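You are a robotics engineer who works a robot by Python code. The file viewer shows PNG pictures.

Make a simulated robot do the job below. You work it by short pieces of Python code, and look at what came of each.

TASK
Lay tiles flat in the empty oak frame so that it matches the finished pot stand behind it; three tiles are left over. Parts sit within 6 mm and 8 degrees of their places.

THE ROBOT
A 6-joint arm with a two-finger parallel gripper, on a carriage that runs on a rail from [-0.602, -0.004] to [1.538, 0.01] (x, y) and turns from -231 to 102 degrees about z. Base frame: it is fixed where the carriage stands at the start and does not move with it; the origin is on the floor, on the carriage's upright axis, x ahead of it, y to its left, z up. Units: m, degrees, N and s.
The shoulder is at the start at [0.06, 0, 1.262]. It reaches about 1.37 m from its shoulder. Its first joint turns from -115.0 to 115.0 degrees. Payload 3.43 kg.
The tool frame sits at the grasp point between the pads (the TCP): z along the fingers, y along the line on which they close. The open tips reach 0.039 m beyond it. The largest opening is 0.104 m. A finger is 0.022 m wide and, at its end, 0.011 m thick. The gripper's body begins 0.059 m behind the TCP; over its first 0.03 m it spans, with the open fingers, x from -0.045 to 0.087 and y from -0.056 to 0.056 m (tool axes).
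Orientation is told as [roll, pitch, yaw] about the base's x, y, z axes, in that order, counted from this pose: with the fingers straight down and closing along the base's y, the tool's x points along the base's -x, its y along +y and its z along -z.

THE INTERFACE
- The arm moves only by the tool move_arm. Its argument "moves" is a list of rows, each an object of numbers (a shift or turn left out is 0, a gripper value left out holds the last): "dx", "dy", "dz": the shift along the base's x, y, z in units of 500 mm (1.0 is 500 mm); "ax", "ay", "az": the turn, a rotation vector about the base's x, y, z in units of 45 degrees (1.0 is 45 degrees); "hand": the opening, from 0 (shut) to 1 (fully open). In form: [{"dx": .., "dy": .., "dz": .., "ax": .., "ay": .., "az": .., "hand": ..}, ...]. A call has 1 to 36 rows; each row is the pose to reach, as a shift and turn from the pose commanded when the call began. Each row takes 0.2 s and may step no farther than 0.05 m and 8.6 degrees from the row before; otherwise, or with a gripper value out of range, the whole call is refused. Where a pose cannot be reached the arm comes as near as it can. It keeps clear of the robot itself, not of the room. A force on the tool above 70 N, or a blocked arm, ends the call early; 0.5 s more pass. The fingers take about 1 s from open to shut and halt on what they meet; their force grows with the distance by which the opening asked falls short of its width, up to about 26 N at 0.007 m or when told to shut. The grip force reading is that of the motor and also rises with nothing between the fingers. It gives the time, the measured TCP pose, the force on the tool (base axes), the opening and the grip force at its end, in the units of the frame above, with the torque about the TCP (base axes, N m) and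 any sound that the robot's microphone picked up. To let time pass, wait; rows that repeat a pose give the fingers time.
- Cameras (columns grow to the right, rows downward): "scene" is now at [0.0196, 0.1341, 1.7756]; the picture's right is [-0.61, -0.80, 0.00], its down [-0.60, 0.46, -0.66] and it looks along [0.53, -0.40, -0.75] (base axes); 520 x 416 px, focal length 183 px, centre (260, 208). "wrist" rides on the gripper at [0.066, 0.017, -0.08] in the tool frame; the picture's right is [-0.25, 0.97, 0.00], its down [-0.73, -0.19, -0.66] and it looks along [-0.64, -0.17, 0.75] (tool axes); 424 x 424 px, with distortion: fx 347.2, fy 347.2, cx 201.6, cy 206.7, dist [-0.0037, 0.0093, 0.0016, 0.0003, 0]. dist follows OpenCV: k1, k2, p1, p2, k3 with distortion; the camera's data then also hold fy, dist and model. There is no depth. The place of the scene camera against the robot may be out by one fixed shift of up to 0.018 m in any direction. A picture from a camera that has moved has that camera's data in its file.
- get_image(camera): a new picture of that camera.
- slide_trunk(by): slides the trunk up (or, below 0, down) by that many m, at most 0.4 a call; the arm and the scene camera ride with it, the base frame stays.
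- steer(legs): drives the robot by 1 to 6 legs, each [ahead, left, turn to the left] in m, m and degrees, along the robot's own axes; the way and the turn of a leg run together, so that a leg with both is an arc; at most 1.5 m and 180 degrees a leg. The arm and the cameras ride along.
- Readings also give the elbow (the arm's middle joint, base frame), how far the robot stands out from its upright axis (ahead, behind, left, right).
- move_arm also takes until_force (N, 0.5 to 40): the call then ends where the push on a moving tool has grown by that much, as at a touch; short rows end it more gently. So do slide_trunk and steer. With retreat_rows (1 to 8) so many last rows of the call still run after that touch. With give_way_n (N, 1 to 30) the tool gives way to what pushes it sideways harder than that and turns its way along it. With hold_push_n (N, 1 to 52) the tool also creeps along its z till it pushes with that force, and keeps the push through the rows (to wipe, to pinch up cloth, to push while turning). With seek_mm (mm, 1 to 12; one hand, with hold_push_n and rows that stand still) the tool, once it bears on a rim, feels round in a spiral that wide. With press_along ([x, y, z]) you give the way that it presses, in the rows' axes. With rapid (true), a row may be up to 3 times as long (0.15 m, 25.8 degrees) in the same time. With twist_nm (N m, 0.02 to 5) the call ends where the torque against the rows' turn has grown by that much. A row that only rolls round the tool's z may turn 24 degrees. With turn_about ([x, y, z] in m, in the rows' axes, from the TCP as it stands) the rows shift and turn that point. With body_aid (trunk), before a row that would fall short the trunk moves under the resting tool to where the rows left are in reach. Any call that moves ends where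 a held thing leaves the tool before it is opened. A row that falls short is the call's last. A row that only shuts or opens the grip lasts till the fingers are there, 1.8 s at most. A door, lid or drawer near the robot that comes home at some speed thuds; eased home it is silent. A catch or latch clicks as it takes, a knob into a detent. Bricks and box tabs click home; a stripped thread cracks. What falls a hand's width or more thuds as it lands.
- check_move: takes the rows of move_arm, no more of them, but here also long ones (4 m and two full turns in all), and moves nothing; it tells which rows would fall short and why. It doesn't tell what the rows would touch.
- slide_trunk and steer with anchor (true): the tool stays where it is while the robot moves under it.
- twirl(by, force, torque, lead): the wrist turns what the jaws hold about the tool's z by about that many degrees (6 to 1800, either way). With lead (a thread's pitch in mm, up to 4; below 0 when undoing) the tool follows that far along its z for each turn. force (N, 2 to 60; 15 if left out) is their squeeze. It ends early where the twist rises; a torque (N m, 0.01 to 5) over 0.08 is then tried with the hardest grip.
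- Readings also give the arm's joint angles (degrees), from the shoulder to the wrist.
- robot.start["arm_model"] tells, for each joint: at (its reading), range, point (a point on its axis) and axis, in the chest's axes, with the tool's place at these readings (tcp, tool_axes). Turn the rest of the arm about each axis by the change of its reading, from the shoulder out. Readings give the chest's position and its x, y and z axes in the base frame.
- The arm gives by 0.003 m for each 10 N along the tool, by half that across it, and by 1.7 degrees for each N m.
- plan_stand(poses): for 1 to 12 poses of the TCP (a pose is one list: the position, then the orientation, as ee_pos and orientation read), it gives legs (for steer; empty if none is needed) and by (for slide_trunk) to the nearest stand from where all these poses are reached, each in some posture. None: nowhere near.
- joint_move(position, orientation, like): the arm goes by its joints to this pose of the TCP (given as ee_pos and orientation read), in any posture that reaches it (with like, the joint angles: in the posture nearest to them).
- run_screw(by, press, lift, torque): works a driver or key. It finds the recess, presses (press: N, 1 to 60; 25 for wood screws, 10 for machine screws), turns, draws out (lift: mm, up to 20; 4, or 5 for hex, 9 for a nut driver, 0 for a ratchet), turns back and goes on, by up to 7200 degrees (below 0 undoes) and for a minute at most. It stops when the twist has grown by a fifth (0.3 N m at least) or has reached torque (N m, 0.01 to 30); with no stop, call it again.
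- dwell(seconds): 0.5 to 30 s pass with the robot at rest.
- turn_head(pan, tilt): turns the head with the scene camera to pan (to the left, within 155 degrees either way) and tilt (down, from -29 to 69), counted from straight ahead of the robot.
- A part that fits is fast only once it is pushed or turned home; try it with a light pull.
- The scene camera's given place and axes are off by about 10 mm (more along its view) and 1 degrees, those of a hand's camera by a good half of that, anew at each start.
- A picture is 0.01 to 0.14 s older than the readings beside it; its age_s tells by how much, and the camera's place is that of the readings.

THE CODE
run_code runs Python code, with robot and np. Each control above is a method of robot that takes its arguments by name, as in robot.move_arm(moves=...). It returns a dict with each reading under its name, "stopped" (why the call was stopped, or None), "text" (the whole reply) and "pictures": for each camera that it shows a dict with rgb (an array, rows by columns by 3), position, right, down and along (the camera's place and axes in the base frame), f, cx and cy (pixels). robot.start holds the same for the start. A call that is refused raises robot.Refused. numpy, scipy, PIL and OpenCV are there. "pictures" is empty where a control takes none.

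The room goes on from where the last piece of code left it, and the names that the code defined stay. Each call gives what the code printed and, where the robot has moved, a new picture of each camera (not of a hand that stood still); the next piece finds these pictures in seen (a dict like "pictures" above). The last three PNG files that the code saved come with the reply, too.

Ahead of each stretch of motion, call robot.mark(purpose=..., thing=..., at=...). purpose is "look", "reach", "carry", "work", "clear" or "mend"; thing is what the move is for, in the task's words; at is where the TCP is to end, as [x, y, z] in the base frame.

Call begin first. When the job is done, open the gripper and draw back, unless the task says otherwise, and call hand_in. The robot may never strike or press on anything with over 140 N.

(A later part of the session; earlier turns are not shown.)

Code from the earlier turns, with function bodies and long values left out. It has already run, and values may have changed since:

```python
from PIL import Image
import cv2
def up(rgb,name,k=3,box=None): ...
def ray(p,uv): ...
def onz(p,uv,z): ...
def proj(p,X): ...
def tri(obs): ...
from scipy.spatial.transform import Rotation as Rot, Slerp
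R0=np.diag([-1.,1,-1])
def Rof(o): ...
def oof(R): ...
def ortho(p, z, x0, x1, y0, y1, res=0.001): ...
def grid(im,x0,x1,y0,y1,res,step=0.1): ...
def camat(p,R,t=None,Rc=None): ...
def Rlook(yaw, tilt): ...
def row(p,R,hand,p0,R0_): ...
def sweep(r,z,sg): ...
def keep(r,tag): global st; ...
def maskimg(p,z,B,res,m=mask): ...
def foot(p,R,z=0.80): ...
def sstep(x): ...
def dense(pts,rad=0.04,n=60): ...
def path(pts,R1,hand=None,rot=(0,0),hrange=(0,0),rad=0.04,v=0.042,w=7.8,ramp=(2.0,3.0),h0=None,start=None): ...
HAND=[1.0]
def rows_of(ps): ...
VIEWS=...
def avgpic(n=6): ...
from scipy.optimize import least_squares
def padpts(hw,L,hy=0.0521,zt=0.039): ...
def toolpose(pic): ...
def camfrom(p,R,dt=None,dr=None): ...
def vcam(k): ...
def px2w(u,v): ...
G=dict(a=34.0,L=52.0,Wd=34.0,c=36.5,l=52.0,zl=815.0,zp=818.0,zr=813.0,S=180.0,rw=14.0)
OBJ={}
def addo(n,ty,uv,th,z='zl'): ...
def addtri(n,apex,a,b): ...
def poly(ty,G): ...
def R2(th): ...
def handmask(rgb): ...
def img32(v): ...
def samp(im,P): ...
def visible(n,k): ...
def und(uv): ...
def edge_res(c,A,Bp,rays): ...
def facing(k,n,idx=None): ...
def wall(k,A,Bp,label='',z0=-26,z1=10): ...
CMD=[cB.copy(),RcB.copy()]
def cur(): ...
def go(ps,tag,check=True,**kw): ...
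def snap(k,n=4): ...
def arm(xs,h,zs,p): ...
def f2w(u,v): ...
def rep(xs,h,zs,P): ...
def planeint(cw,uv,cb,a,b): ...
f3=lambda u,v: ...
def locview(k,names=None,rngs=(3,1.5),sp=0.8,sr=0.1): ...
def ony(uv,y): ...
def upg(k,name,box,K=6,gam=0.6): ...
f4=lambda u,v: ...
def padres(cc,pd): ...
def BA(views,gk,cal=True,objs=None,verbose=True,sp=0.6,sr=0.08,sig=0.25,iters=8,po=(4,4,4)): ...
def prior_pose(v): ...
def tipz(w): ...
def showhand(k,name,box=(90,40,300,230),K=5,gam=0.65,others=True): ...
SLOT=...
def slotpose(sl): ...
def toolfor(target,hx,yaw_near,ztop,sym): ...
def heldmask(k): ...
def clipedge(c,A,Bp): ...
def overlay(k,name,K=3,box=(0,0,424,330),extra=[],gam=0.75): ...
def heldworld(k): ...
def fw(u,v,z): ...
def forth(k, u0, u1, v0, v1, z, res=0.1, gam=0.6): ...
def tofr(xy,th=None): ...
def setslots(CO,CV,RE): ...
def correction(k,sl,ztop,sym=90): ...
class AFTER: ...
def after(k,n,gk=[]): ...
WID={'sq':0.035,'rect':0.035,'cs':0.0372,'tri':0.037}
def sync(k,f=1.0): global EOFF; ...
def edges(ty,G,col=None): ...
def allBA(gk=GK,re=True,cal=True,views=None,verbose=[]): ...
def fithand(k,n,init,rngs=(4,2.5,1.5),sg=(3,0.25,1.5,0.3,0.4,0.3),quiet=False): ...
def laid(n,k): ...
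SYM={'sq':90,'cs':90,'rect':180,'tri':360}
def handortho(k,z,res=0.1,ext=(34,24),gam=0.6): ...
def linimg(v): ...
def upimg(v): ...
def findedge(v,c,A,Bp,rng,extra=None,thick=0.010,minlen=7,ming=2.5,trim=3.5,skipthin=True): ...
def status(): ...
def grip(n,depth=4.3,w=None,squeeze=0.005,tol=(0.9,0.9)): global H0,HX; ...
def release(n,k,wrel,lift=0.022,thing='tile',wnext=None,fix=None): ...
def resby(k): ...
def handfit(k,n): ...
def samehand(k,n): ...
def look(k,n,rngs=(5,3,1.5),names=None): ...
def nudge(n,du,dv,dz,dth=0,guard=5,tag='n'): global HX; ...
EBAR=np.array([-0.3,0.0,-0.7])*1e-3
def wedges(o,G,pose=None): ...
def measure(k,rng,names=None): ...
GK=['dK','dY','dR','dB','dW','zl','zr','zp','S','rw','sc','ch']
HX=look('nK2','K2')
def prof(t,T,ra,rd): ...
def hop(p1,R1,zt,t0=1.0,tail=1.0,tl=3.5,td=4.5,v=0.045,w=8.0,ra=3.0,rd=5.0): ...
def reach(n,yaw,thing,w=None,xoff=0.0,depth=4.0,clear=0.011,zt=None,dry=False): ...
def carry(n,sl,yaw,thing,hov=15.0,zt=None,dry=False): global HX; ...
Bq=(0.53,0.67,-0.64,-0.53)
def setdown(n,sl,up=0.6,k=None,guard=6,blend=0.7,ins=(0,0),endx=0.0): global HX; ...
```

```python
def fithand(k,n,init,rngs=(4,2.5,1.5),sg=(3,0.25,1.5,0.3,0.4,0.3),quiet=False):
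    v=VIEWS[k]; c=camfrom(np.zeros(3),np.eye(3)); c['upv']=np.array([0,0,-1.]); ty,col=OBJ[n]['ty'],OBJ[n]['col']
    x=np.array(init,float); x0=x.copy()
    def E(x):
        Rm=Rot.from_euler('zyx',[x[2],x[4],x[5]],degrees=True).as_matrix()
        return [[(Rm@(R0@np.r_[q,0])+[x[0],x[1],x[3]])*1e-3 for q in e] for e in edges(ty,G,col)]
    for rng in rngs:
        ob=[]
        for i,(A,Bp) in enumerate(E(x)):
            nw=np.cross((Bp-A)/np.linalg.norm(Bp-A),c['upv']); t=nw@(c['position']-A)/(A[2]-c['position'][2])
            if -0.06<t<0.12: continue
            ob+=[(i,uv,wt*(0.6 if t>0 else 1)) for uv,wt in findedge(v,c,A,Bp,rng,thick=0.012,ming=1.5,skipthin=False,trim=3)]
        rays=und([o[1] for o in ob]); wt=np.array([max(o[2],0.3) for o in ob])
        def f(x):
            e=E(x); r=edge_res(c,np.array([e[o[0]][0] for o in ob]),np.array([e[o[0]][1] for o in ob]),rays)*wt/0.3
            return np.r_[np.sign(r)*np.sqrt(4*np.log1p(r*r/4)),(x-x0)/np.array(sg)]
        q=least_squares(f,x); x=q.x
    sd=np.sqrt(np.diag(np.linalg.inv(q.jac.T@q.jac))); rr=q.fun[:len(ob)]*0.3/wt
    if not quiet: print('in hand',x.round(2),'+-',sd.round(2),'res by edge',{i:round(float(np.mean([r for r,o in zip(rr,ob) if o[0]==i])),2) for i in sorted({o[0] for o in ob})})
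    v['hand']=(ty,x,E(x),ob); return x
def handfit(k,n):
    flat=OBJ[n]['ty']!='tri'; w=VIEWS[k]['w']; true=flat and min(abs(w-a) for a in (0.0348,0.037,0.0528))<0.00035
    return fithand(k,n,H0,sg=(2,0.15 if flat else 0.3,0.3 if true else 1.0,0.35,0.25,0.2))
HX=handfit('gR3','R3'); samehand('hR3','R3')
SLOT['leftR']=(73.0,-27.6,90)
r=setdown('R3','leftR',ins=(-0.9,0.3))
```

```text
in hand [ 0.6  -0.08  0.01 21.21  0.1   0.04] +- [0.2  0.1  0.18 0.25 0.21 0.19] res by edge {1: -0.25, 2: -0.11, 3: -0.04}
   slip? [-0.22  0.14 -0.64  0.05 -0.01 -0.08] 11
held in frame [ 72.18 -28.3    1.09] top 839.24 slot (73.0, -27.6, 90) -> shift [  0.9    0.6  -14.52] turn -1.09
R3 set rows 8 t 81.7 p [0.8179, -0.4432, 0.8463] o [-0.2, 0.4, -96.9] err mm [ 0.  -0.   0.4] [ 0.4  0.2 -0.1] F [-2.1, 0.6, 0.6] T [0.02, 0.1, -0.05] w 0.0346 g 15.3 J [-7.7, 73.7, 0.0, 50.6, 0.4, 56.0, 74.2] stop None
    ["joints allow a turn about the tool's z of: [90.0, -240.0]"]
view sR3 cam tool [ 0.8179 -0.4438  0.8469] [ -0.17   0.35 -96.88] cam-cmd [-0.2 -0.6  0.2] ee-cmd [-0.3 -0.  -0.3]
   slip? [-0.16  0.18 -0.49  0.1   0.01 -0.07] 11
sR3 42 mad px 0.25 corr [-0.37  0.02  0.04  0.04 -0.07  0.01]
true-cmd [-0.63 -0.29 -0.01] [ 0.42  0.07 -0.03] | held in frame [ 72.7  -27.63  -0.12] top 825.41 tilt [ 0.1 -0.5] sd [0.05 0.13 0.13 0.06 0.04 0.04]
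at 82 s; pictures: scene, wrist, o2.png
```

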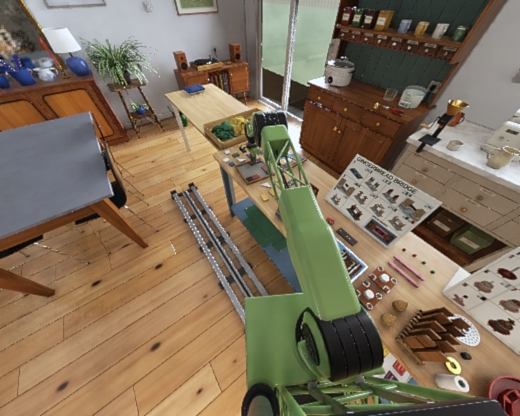

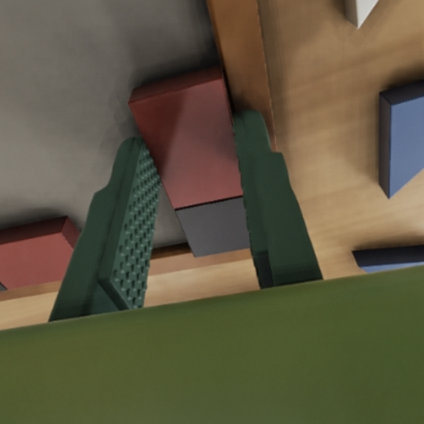

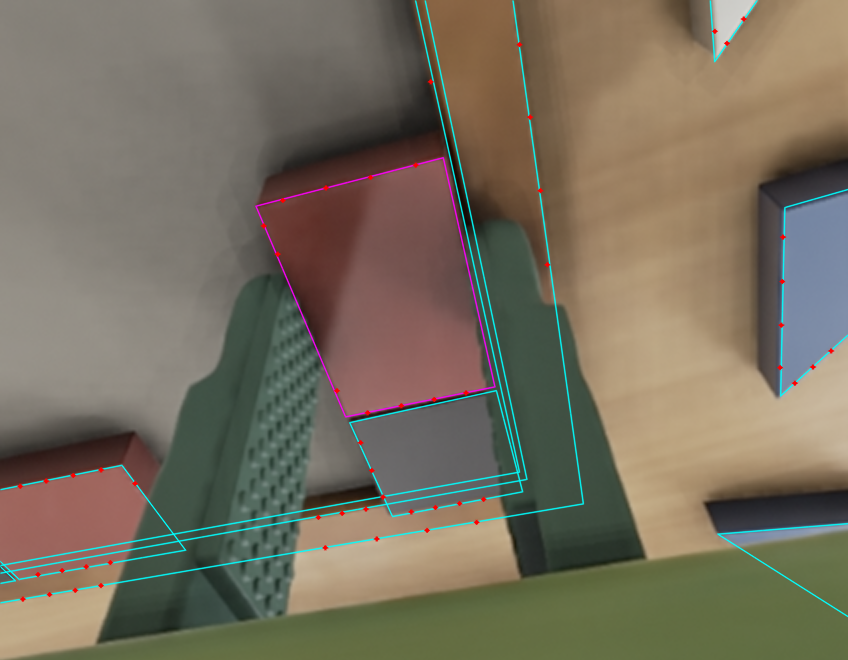

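```python
release('R3','sR3',0.040,thing='red oblong tile',wnext=0.046)
allBA(GK); status()
```

```text
R3 release rows 5 t 83.3 p [0.8165, -0.4423, 0.8695] o [0.2, 0.2, -96.8] err mm [-1.4  0.9  1.6] [ 0.2 -0.2  0. ] F [-0.2, -0.4, -0.9] T [-0.02, 0.02, 0.03] w 0.0459 g 0.1 J [-7.8, 72.1, 0.0, 51.6, 0.3, 56.3, 74.3] stop None
    ["joints allow a turn about the tool's z of: [90.0, -240.0]"]
view aR3 cam tool [ 0.8157 -0.4425  0.8695] [  0.11   0.23 -97.01] cam-cmd [-2.5  0.6  0.9] ee-cmd [-1.7  0.9  0.9]
aR3 75 mad px 0.14 corr [ 0.45 -0.06 -0.08 -0.02 -0.02  0.09]
laid R3 [ 73.1  -27.83   0.37] +- [0.09 0.09 0.22] true-cmd [-1.65  0.69  0.8 ]
LK3 [-73.02 -72.93   0.21] | LR2 [-28.31 -72.65  -0.06] | LR1 [-72.82  27.05   0.41] | LK1 [ 73.1  -73.25   1.33] | LK2 [-73.52  73.13   0.03] | LR3 [ 73.1  -27.83   0.37] | 
cal [  6.52   4.46 -16.07  -0.18  -0.47  -0.  ] +- [0.12 0.08 0.26 0.02 0.03 0.03] pad [10.43 69.75  0.97 18.8 ] padrms 0.65
dK 0.98(0.06) dY 0.87(0.06) dR 1.02(0.07) dB 1.09(0.05) dW 0.78(0.06) zl 813.95(0.27) zr 818.12(0.27) zp 823.97(0.27) S 184.55(0.14) rw 13.33(0.05) sc 1.00(0.00) ch 1.56(0.06)
aR3 75 mad px 0.13 corr [ 0.45 -0.07 -0.19 -0.03 -0.03  0.08]
LK3 [-73.15 -72.92   0.25] | LR2 [-28.44 -72.66  -0.16] | LR1 [-72.72  26.94   0.35] | LK1 [ 73.19 -73.22   0.33] | LK2 [-73.54  73.07   0.09] | LR3 [ 73.11 -27.95   0.34] |
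at 83 s; pictures: scene, wrist, o1.png
```

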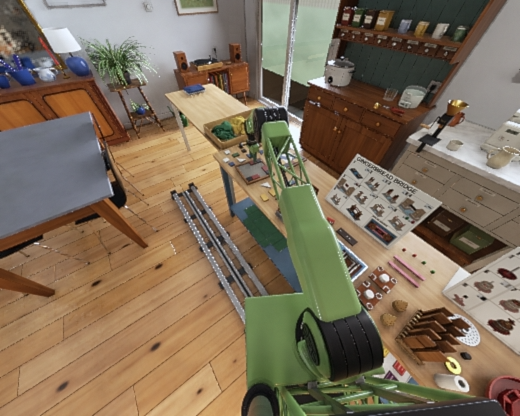

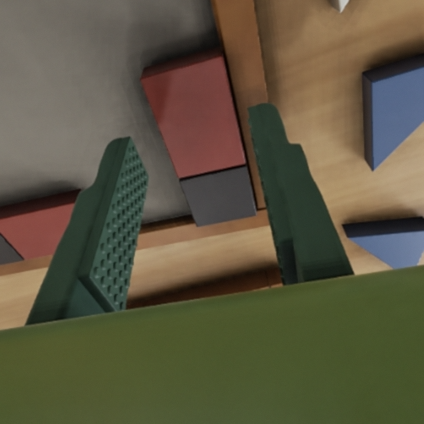

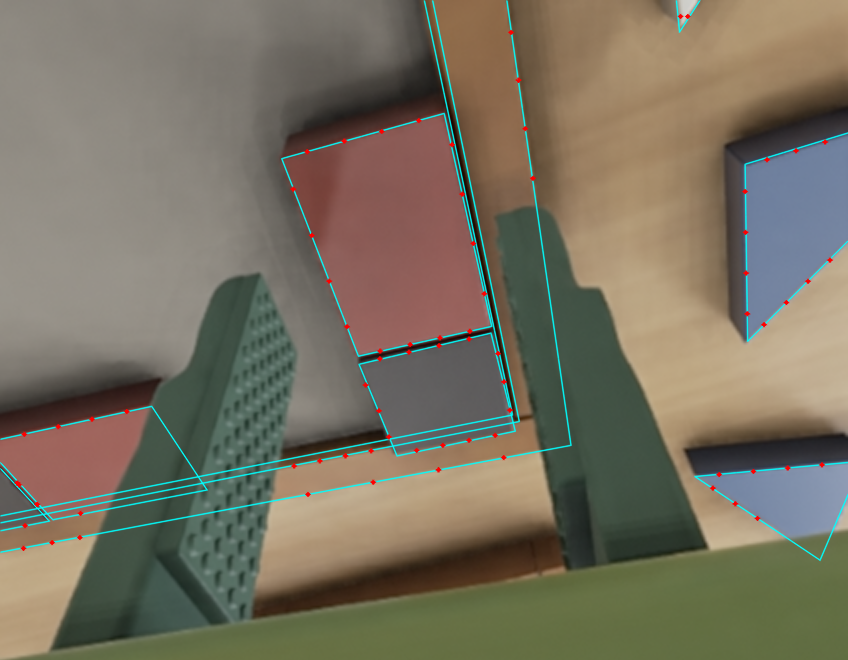

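```python
o=OBJ['LR3']; q=tofr(o['pose'],o['pose'][2]); assert abs(q[0]-73)<1.2 and abs(q[1]+27.6)<1.5 and abs(q[2])<2, q
EOFF=EBAR.copy()
reach('Y2',OBJ['Y2']['pose'][2]-180,'yellow oblong tile',depth=4.3)
```

```text
Y2 reach rows 17 t 87.0 p [0.5028, -0.3844, 0.8347] o [0.0, 0.4, -179.7] err mm [-0.1 -0.5 -0.9] [ 0.  -0.4 -0. ] F [-0.1, 0.0, 0.7] T [-0.01, -0.02, 0.01] w 0.0459 g 0.1 J [-2.9, 56.0, 0.0, 108.2, 0.7, 15.5, 151.8] stop None
    ["joints allow a turn about the tool's z of: [20.0, -320.0]"]
view rY2 cam tool [ 0.502  -0.3861  0.8346] [   0.05    0.35 -179.8 ] cam-cmd [-1.2 -2.2 -1.7] ee-cmd [-0.4 -0.5 -1.6]
rY2 39 mad px 0.08 corr [ 0.34  0.69  0.19  0.04 -0.02  0.  ]
tile in tool [-0.02 -0.6  20.88] angle -0.4 depth at contact 5.08 true-cmd [-0.43 -0.66 -1.48] [ 0.01 -0.39 -0.08]
at 87 s; pictures: scene, wrist, o2.png
```

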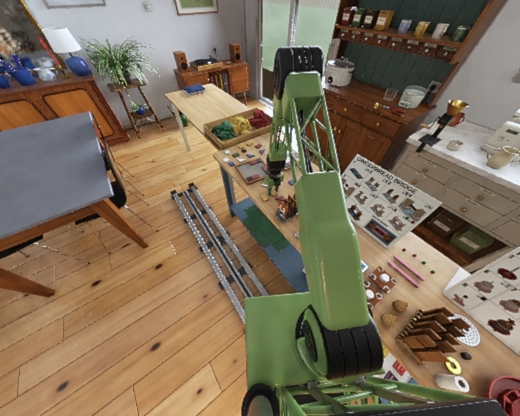

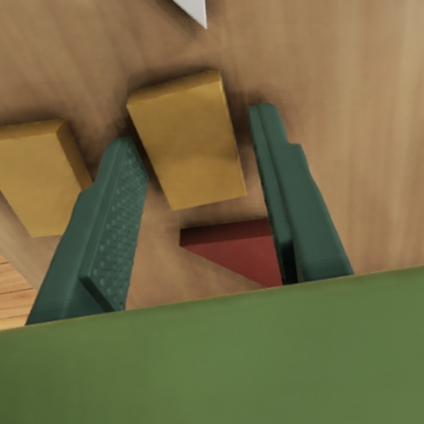

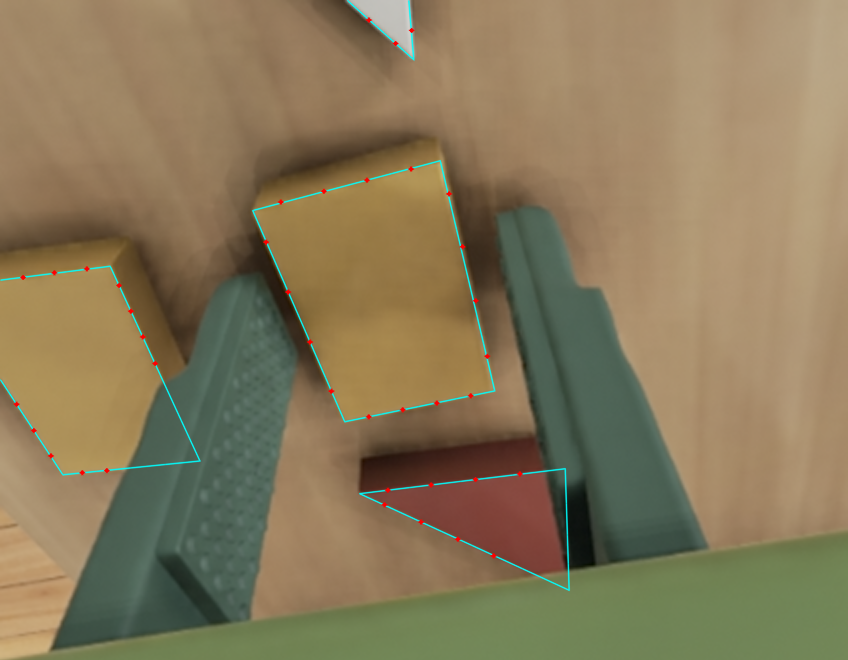

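```python
grip('Y2',depth=4.2,tol=(0.7,0.7))
SLOT['topY']=(26.9,-73.0,0)
carry('Y2','topY',-187,'yellow oblong tile to the far row of the frame',hov=15)
```

```text
Y2 grip rows 3 t 88.1 p [0.502, -0.384, 0.8359] o [0.0, 0.4, -179.7] err mm [-0.9 -0.7 -0.6] [ 0.  -0.4 -0. ] F [-0.3, -0.1, 0.3] T [-0.02, 0.0, -0.03] w 0.0349 g 15.0 J [-2.9, 55.9, 0.0, 108.3, 0.6, 15.5, 151.9] stop None
    ['mean force: [0.04, 0.17, 0.14]', "joints allow a turn about the tool's z of: [20.0, -320.0]"]
view gY2 cam tool [ 0.5017 -0.3843  0.8368] [   0.02    0.41 -179.86] cam-cmd [-1.4 -1.  -0.4] ee-cmd [-1.2 -0.7 -1.3]
expected [  -0.02    0.15 -180.     21.56    0.      0.  ]
in hand [   0.86    0.26 -180.25   21.62   -0.03   -0.03] +- [0.18 0.09 0.17 0.25 0.2  0.19] res by edge {0: -0.06, 1: 0.04, 3: 0.19}
depth 4.36
Y2 carry rows 13 t 90.9 p [0.7666, -0.4826, 0.8598] o [0.2, 0.0, 172.7] err mm [ 0.7 -0.7 -0.8] [-0.2  0.  -0.3] F [-0.8, -0.5, -0.5] T [0.0, 0.01, -0.01] w 0.0349 g 15.1 J [-4.8, 69.5, 0.0, 59.7, -0.2, 50.7, 162.1] stop None
    ["joints allow a turn about the tool's z of: [10.0, -330.0]"]
view hY2 cam tool [ 0.7659 -0.4825  0.8595] [  0.3    0.08 172.53] cam-cmd [-0.2 -0.6 -1.8] ee-cmd [ 0.4 -0.7 -1.5]
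   slip? [ 0.12  0.03 -0.04 -0.07 -0.1  -0.02] 11
hY2 36 mad px 0.24 corr [-0.15 -0.1   1.11  0.04 -0.03  0.09]
true-cmd [-0.06 -0.72 -0.53] [-0.23 -0.05 -0.32] | held in frame [ 27.25 -73.77  -0.32] top 839.15 tilt [-0.   0.3] sd [0.07 0.05 0.12 0.05 0.06 0.04]
held in frame [ 27.25 -73.77  -0.32] top 839.15 slot (26.9, -73.0, 0) -> shift [ -0.26   0.81 -15.18] turn 0.32
at 91 s; pictures: scene, wrist, o3.png, o1.png
```

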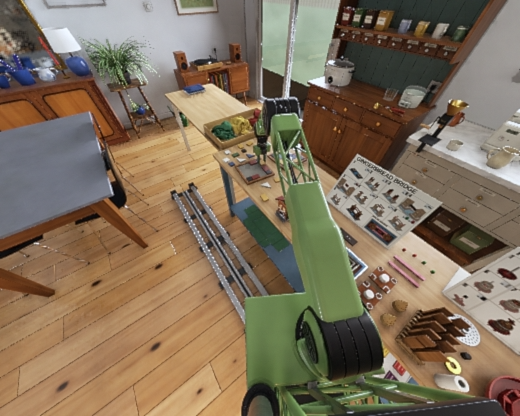

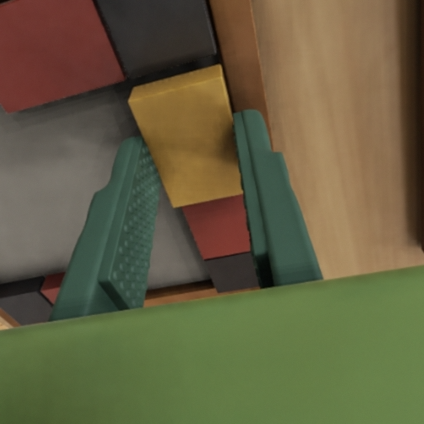

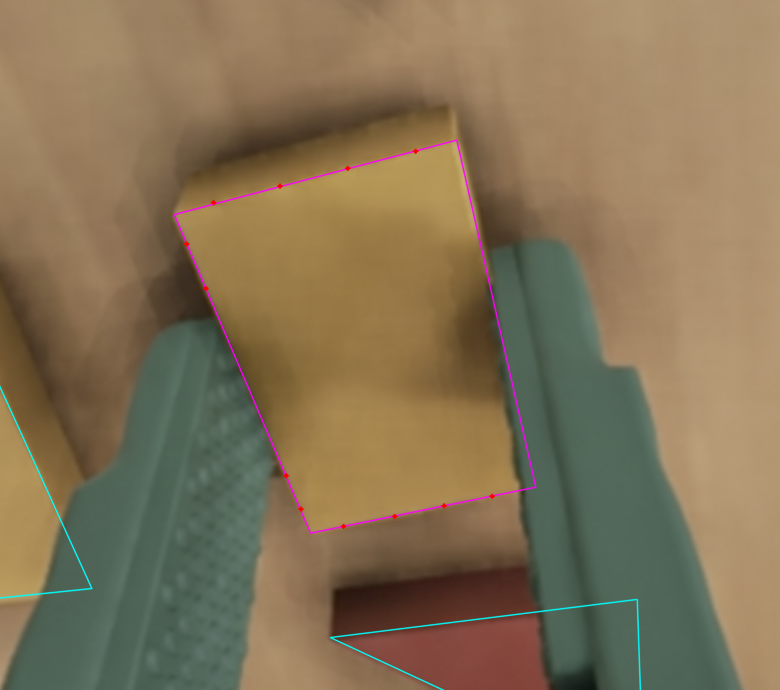

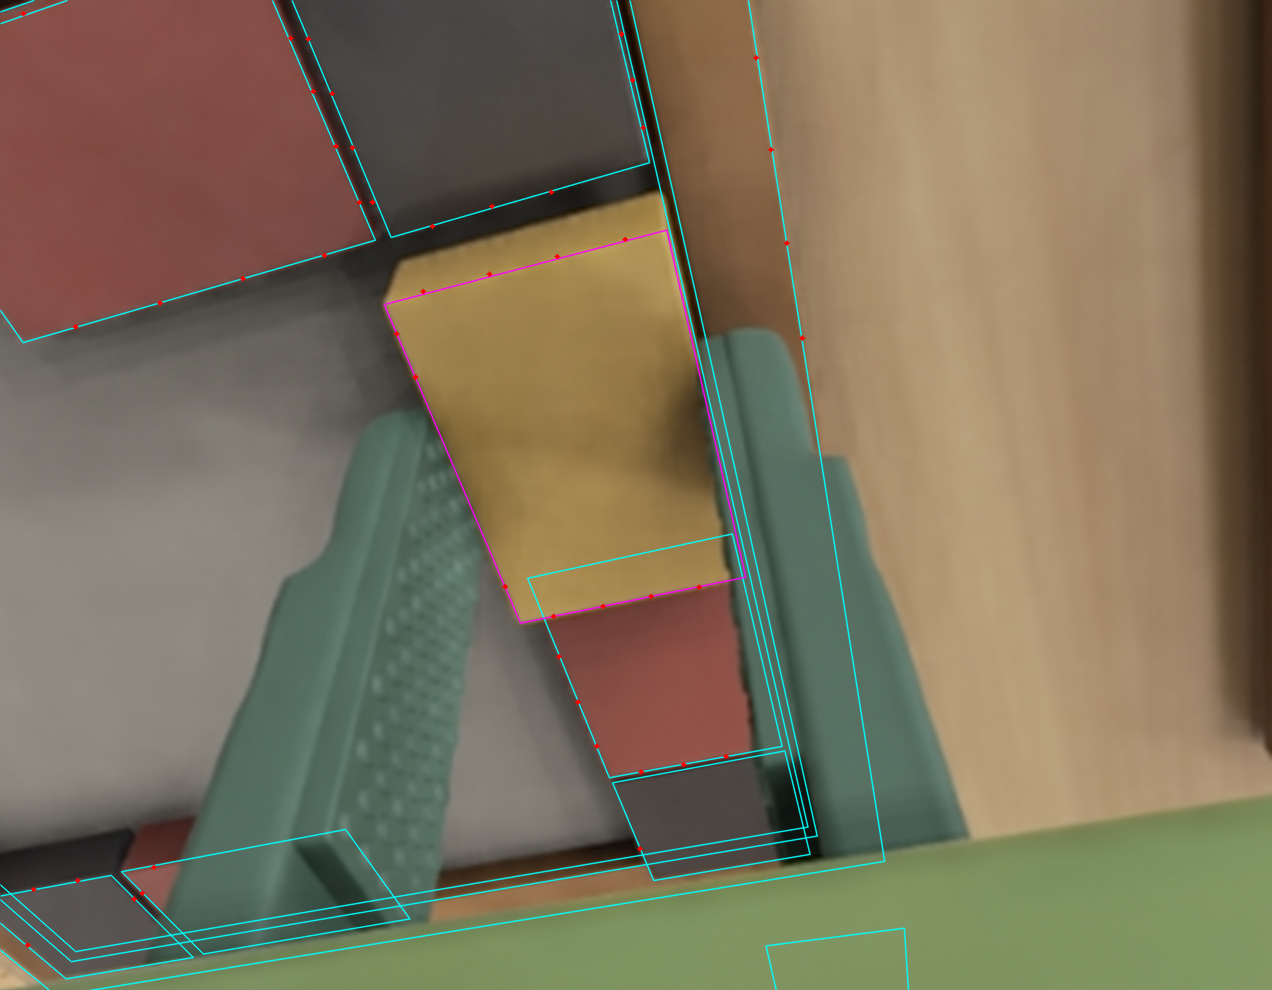

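```python
SLOT['topY']=(26.9,-72.9,0)
r=setdown('Y2','topY',ins=(0,0.9),up=0.4)
```

```text
held in frame [ 27.25 -73.77  -0.32] top 839.15 slot (26.9, -72.9, 0) -> shift [ -0.25   0.91 -14.78] turn 0.32
Y2 set rows 8 t 92.9 p [0.7656, -0.4791, 0.8462] o [0.2, 0.0, 173.3] err mm [-0.2  2.4  0.3] [-0.2  0.  -0. ] F [0.3, 0.2, -0.9] T [-0.03, 0.01, 0.0] w 0.0349 g 15.0 J [-4.9, 70.3, 0.0, 59.7, -0.2, 49.9, 161.6] stop None
    ["joints allow a turn about the tool's z of: [10.0, -330.0]"]
view sY2 cam tool [ 0.7647 -0.4807  0.8457] [  0.2    0.06 173.14] cam-cmd [-1.3  0.8 -1. ] ee-cmd [-0.5  2.4 -0.4]
   slip? [ 0.05 -0.01  0.06 -0.   -0.    0.01] 11
sY2 29 mad px 0.30 corr [ 0.67 -1.04  0.61 -0.02 -0.03 -0.  ]
true-cmd [-0.25  0.58 -0.08] [-0.23 -0.05 -0.12] | held in frame [ 26.79 -72.11   0.2 ] top 824.94 tilt [-0.   0.3] sd [0.07 0.05 0.11 0.06 0.05 0.04]
at 93 s; pictures: scene, wrist, o2.png
```

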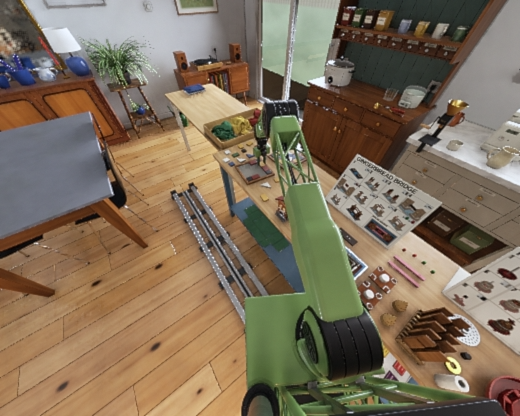

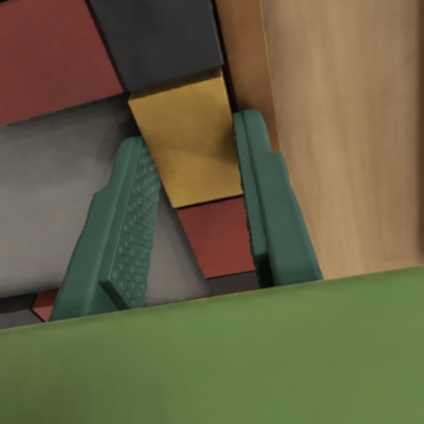

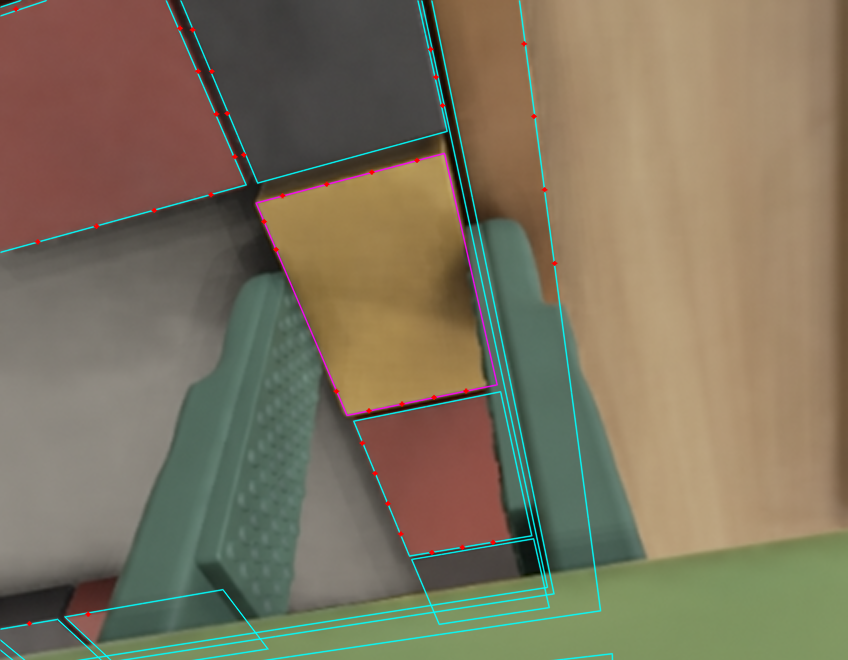

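```python
release('Y2','sY2',0.040,thing='yellow oblong tile',wnext=0.046,fix=(0,-1.1,-0.3))
print(OBJ['Y1']['pose'])
```

```text
Y2 release rows 7 t 94.8 p [0.7639, -0.4834, 0.8674] o [0.2, 0.1, 173.3] err mm [-1.8 -0.8 -0.2] [-0.2 -0.1 -0. ] F [0.1, 0.2, -0.2] T [-0.01, 0.01, 0.0] w 0.046 g 0.1 J [-4.7, 68.9, 0.0, 60.2, -0.2, 50.8, 161.5] stop None
    ["joints allow a turn about the tool's z of: [10.0, -330.0]"]
view aY2 cam tool [ 0.7629 -0.4844  0.8698] [  0.24   0.11 173.16] cam-cmd [-3.1 -1.8  1.5] ee-cmd [-2.1 -0.8 -0.9]
aY2 45 mad px 0.12 corr [ 0.73 -0.79 -0.01  0.01  0.   -0.03]
laid Y2 [ 26.52 -75.12   0.09] +- [0.08 0.09 0.21] true-cmd [-1.83 -2.08  0.26]
LK3 [-73.15 -72.92   0.25] | LR2 [-28.44 -72.66  -0.16] | LR1 [-72.72  26.94   0.35] | LK1 [ 73.19 -73.22   0.33] | LK2 [-73.54  73.07   0.09] | LR3 [ 73.11 -27.95   0.34] | LY2 [ 26.52 -75.12   0.09] | 
[ 501.2358219  -315.87407078   -6.75383837]
at 95 s; pictures: scene, wrist, o1.png
```

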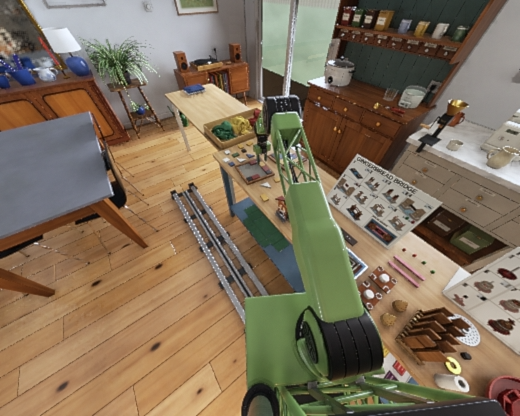

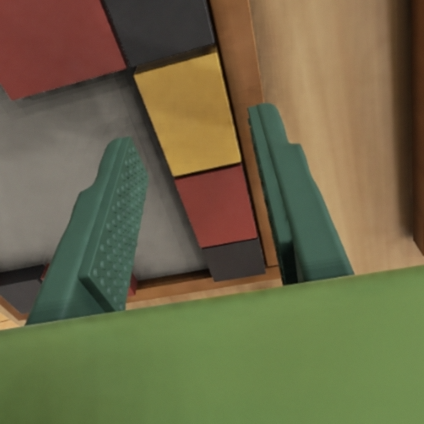

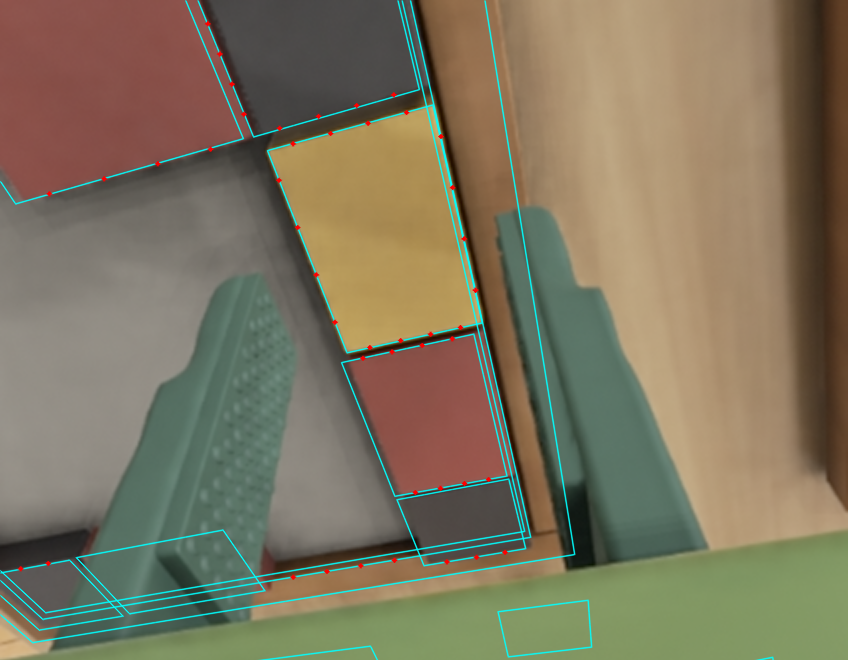

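```python
def coarse(k,names=None,span=3.2,step=0.4):
    v=VIEWS[k]; linimg(v); im=img32(v); p,R=prior_pose(v); c=camfrom(p,R); X=[];N=[]
    bad=v['mask']|(v['extra'] if v.get('extra') is not None else 0); bad=cv2.dilate(bad,np.ones((9,9),np.uint8))
    for n in (names or OBJ):
        o=OBJ[n]
        if not visible(n,k) or o.get('new'): continue
        for i,(A,Bp) in enumerate(wedges(o,G)):
            if o['ty']=='frame' and i>=4: continue
            cl=clipedge(c,A,Bp)
            if cl is None: continue
            L=np.linalg.norm(cl[1]-cl[0]); ts=np.arange(0.004,L-0.003,0.003)/L
            for t in ts: X.append(cl[0]+t*(cl[1]-cl[0])); N.append(np.cross((Bp-A)/np.linalg.norm(Bp-A),[0,0,1]))
    if not X: return
    X=np.array(X);N=np.array(N); P=proj(c,X); ok=(P.min(1)>10)&(P.max(1)<413); Pi=np.clip(P.round().astype(int),0,423); ok&=bad[Pi[:,1],Pi[:,0]]==0
    X,N=X[ok],N[ok]
    if len(X)<10: return
    g=np.arange(-span,span+0.01,step); S_=np.zeros((len(g),len(g)))
    for a,dx in enumerate(g):
        for b,dy in enumerate(g):
            Y=X-np.array([dx,dy,0])*1e-3; I=[samp(im,proj(c,Y+N*o*1e-3)) for o in (0.6,-0.6,-2.0)]
            S_[a,b]=np.mean(np.sqrt(np.linalg.norm(I[0]-I[2],axis=1))-np.sqrt(np.linalg.norm(I[1]-I[2],axis=1)))-0.02*(dx*dx+dy*dy)
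    a,b=np.unravel_index(S_.argmax(),S_.shape); v['corr']=np.array([g[a],g[b],0,0,0,0]); v['pose']=(p+v['corr'][:3]*1e-3,R)
    return g[a].round(1),g[b].round(1),S_.max().round(2)
OBJ['LY2']['pose'][:2]=slotpose('topY')[:2]; OBJ['LY2']['new']=True
print(coarse('aY2')); OBJ['LY2']['new']=False
for rng in (2,1.5):
    measure('aY2',rng); BA(['aY2'],[],cal=False,objs=['LY2'],verbose=rng==1.5,sp=0.6,sr=0.07)
status(); overlay('aY2','o1.png',K=2)
ims=[forth(k,0,60,-185,-90,G['zr'],res=0.15) for k in ('hY2','sY2','aY2')]
Image.fromarray(np.hstack(ims)).save('o2.png')
```

```text
(np.float64(0.8), np.float64(1.2), np.float64(3.77))
aY2 69 mad px 0.17 corr [ 1.    1.1   0.03  0.04 -0.    0.  ]
LK3 [-73.15 -72.92   0.25] | LR2 [-28.44 -72.66  -0.16] | LR1 [-72.72  26.94   0.35] | LK1 [ 73.19 -73.22   0.33] | LK2 [-73.54  73.07   0.09] | LR3 [ 73.11 -27.95   0.34] | LY2 [ 26.55 -73.16   0.13] |
at 95 s; pictures: o1.png, o2.png
```

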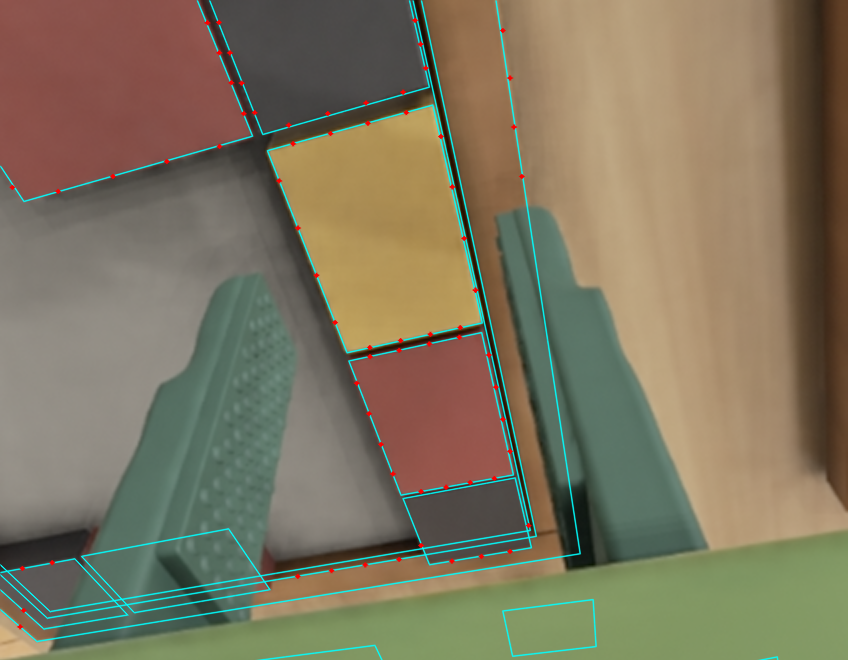

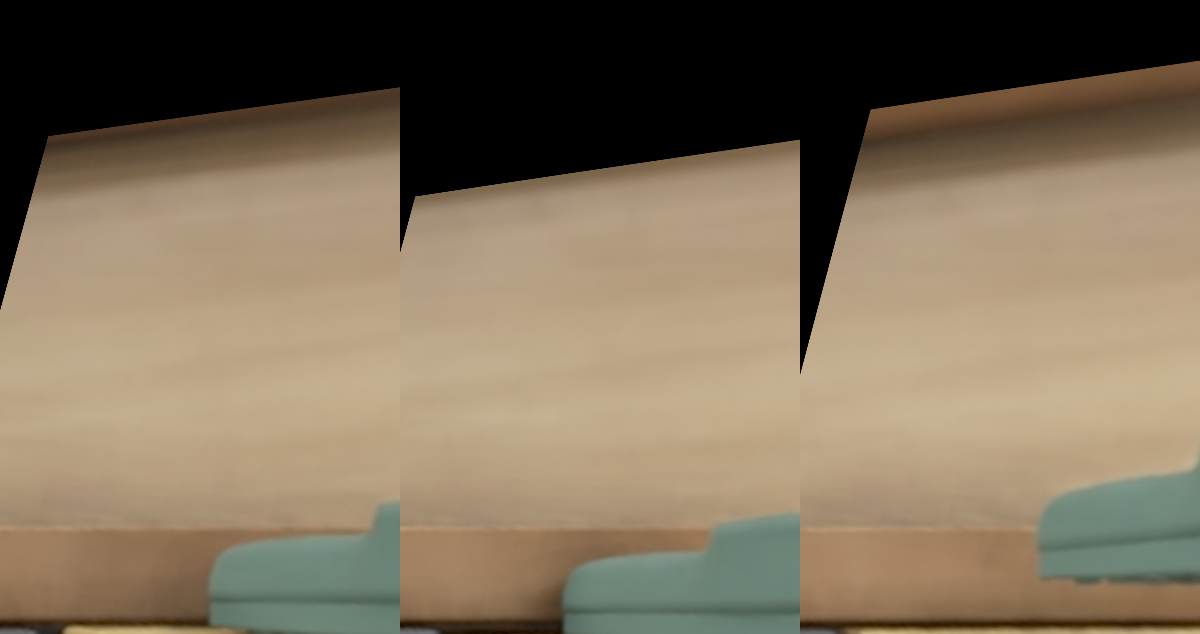

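```python
def locview(k,names=None,rngs=(2,1.5),sp=0.8,sr=0.1):
    coarse(k,names)
    for rng in (2,1.5):
        measure(k,rng,names); BA([k],[],cal=False,objs=[],verbose=rng==1.5,sp=sp,sr=sr)
    return VIEWS[k]['pose']
def after(k,n,gk=[]):
    snap(k); o=OBJ['L'+n]; o['new']=True; coarse(k); o['new']=False
    for rng in (2.5,2,1.5):
        measure(k,rng); BA([k],gk,cal=False,objs=['L'+n],verbose=rng==1.5,sp=0.6,sr=0.07)
    print('laid',n,tofr(o['pose'],o['pose'][2]).round(2),'+-',o['sd'].round(2),'true-cmd',((VIEWS[k]['pose'][0]-CMD[0])*1000).round(2))
reach('Y1',OBJ['Y1']['pose'][2]-180,'yellow oblong tile',depth=3.9)
```

```text
Y1 reach rows 13 t 97.7 p [0.5024, -0.3159, 0.8367] o [0.2, 0.1, 173.3] err mm [ 1.2 -0.   0.7] [-0.2 -0.1  0.1] F [0.2, 0.1, -0.2] T [-0.01, -0.04, 0.04] w 0.046 g 0.0 J [-7.6, 55.1, 0.0, 112.1, -0.7, 12.7, 165.0] stop None
    ["joints allow a turn about the tool's z of: [10.0, -340.0]"]
view rY1 cam tool [ 0.5029 -0.3151  0.8369] [  0.23   0.16 173.11] cam-cmd [1.4 0.8 0.1] ee-cmd [ 0.9 -0.  -0. ]
rY1 24 mad px 0.17 corr [-0.35 -1.27 -0.06 -0.02 -0.    0.04]
tile in tool [-1.28 -0.68 22.75] angle -0.3 depth at contact 3.20 true-cmd [ 0.76 -0.87  0.  ] [-0.26 -0.11 -0.03]
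at 98 s; pictures: scene, wrist, o2.png
```

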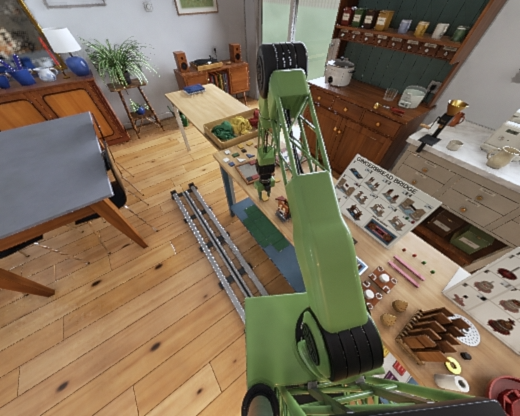

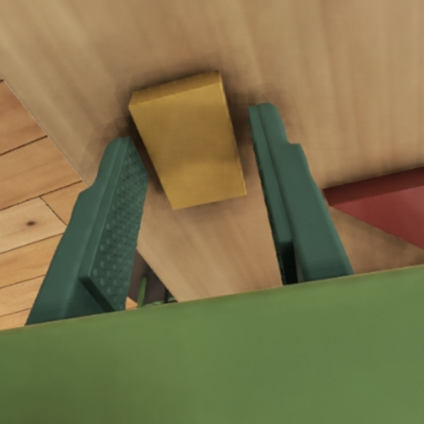

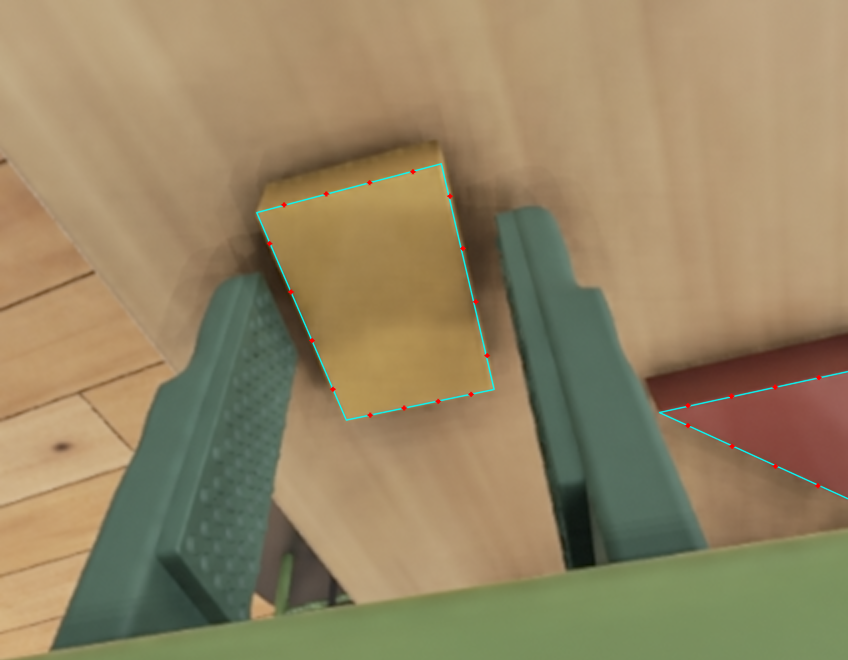

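```python
grip('Y1',depth=4.0,tol=(0.9,1.0))
SLOT['rightY']=(-73.0,-27.5,90)
carry('Y1','rightY',-97,'yellow oblong tile to the right column of the frame',hov=15)
```

```text
Y1 grip rows 2 t 98.5 p [0.5024, -0.316, 0.8367] o [0.2, 0.1, 173.3] err mm [ 1.2 -0.1  0.7] [-0.2 -0.1  0.1] F [-0.7, 0.5, -0.4] T [-0.03, 0.01, 0.02] w 0.0351 g 14.9 J [-7.6, 55.1, 0.0, 112.1, -0.9, 12.7, 165.1] stop None
    ['mean force: [-0.14, -0.39, -0.26]', "joints allow a turn about the tool's z of: [10.0, -340.0]"]
view gY1 cam tool [ 0.5029 -0.3152  0.8368] [  0.26   0.16 173.1 ] cam-cmd [1.4 0.7 0.1] ee-cmd [ 0.9 -0.1 -0. ]
expected [ -1.28   0.15 180.    22.55   0.     0.  ]
in hand [ -1.3    0.2  179.62  22.48  -0.03   0.01] +- [0.19 0.09 0.17 0.25 0.2  0.19] res by edge {0: -0.04, 1: 0.02, 3: 0.19}
depth 3.54
Y1 carry rows 18 t 102.4 p [0.6738, -0.4243, 0.8616] o [-0.1, 0.0, -97.2] err mm [ 1.  -0.2  0.1] [ 0.   0.1 -0.1] F [0.4, -0.2, 0.0] T [-0.01, -0.06, -0.01] w 0.0351 g 14.9 J [-5.5, 61.6, 0.0, 81.8, 0.0, 36.5, 72.5] stop None
    ["joints allow a turn about the tool's z of: [100.0, -240.0]"]
view hY1 cam tool [ 0.6741 -0.425   0.8619] [  0.08  -0.01 -97.25] cam-cmd [ 1.  -0.9 -0.3] ee-cmd [ 0.7 -0.2 -0.6]
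   slip? [-0.27  0.01 -0.03  0.09  0.12  0.02] 11
hY1 63 mad px 0.24 corr [-0.47 -0.77  0.57 -0.04  0.05 -0.05]
true-cmd [ 0.39 -1.34  0.17] [-0.05  0.04 -0.16] | held in frame [-72.17 -28.77  -0.16] top 839.84 tilt [0.1 0.1] sd [0.07 0.07 0.09 0.05 0.04 0.03]
held in frame [-72.17 -28.77  -0.16] top 839.84 slot (-73.0, -27.5, 90) -> shift [ -0.67   1.36 -15.87] turn 0.16
at 102 s; pictures: scene, wrist, o3.png, o1.png
```

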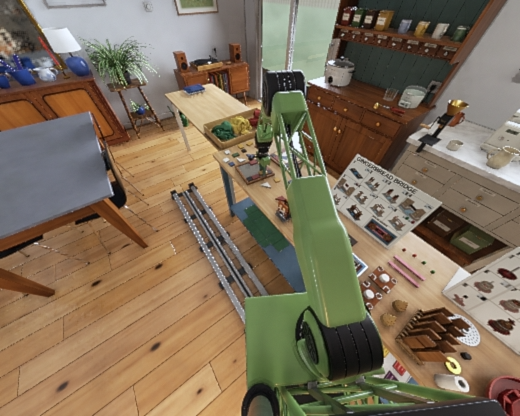

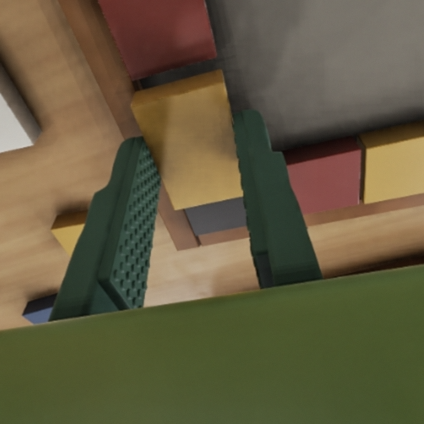

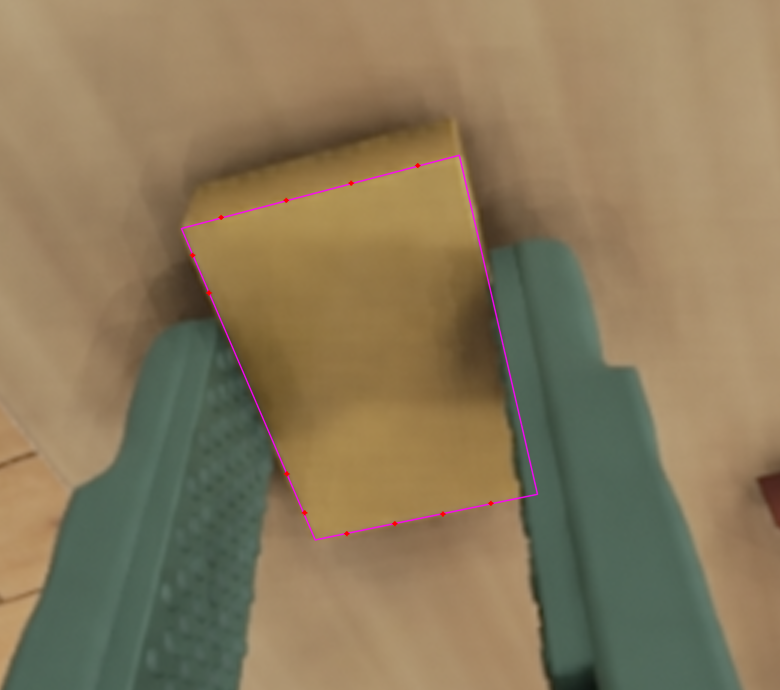

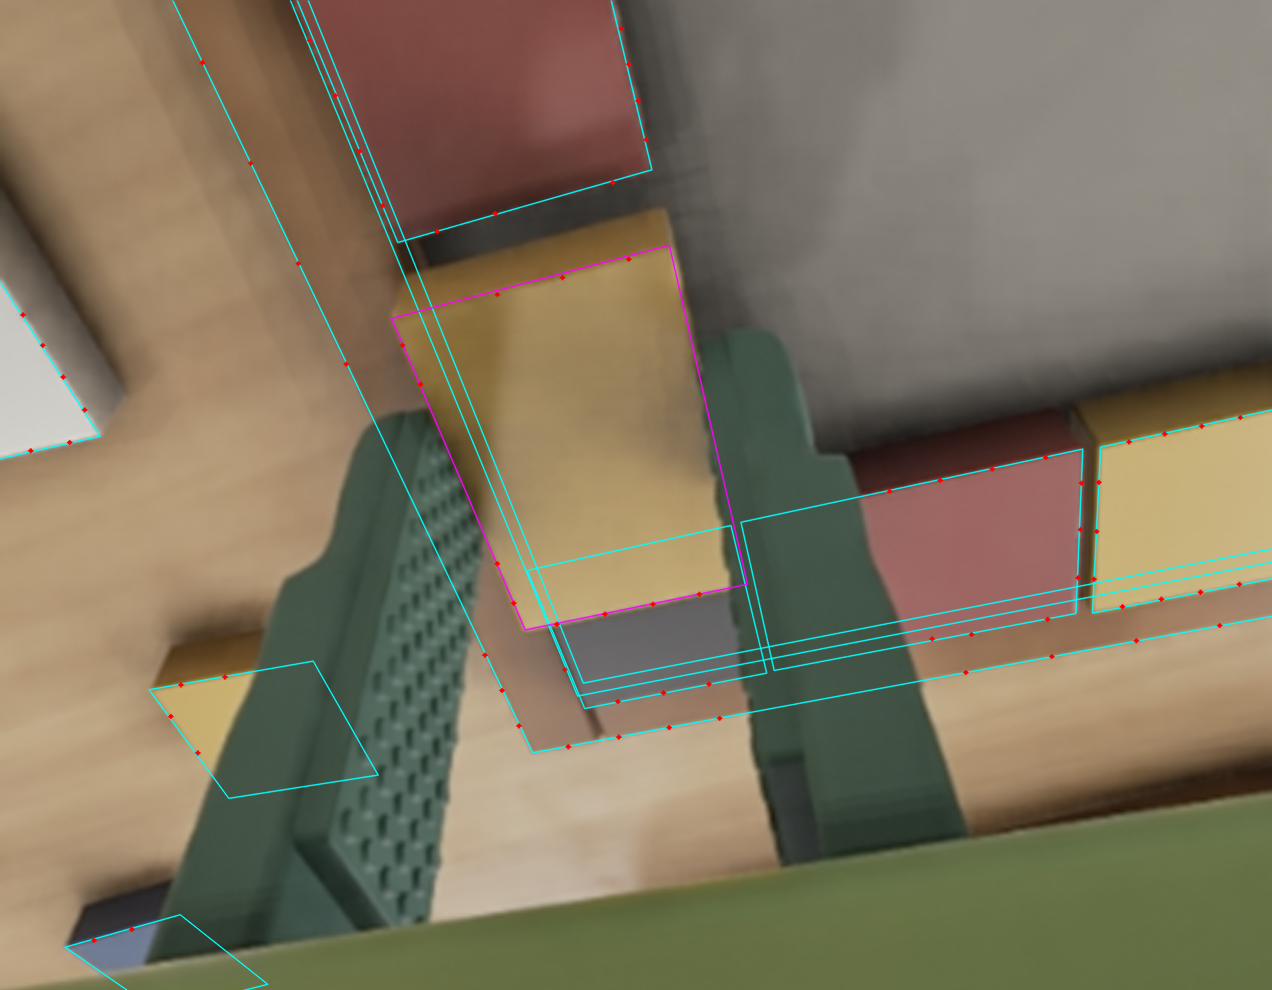

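```python
SLOT['rightY']=(-73.0,-27.4,90)
r=setdown('Y1','rightY',ins=(0.9,0),up=0.4,blend=0.65)
```

```text
held in frame [-72.17 -28.77  -0.16] top 839.84 slot (-73.0, -27.4, 90) -> shift [ -0.66   1.46 -15.47] turn 0.16
Y1 set rows 8 t 104.2 p [0.6732, -0.4244, 0.8481] o [-0.1, 0.0, -97.2] err mm [ 0.6 -0.9  1.6] [ 0.   0.1 -0.2] F [-0.8, -0.4, 0.2] T [0.0, -0.01, 0.0] w 0.0351 g 14.9 J [-5.5, 62.6, 0.0, 81.7, 0.0, 35.7, 72.6] stop None
    ["joints allow a turn about the tool's z of: [100.0, -240.0]"]
view sY1 cam tool [ 0.6734 -0.425   0.8464] [  0.11   0.04 -97.37] cam-cmd [ 0.6 -1.6 -0.8] ee-cmd [ 0.3 -0.9  0.9]
   slip? [-0.15 -0.05  0.04  0.06  0.11  0.03] 12
sY1 57 mad px 0.22 corr [ 0.42  0.04 -0.13 -0.03  0.07  0.  ]
true-cmd [ 0.86 -1.2  -0.12] [-0.01  0.03 -0.33] | held in frame [-72.01 -28.    -0.18] top 824.65 tilt [0. 0.] sd [0.06 0.09 0.09 0.05 0.04 0.03]
at 104 s; pictures: scene, wrist, o2.png
```

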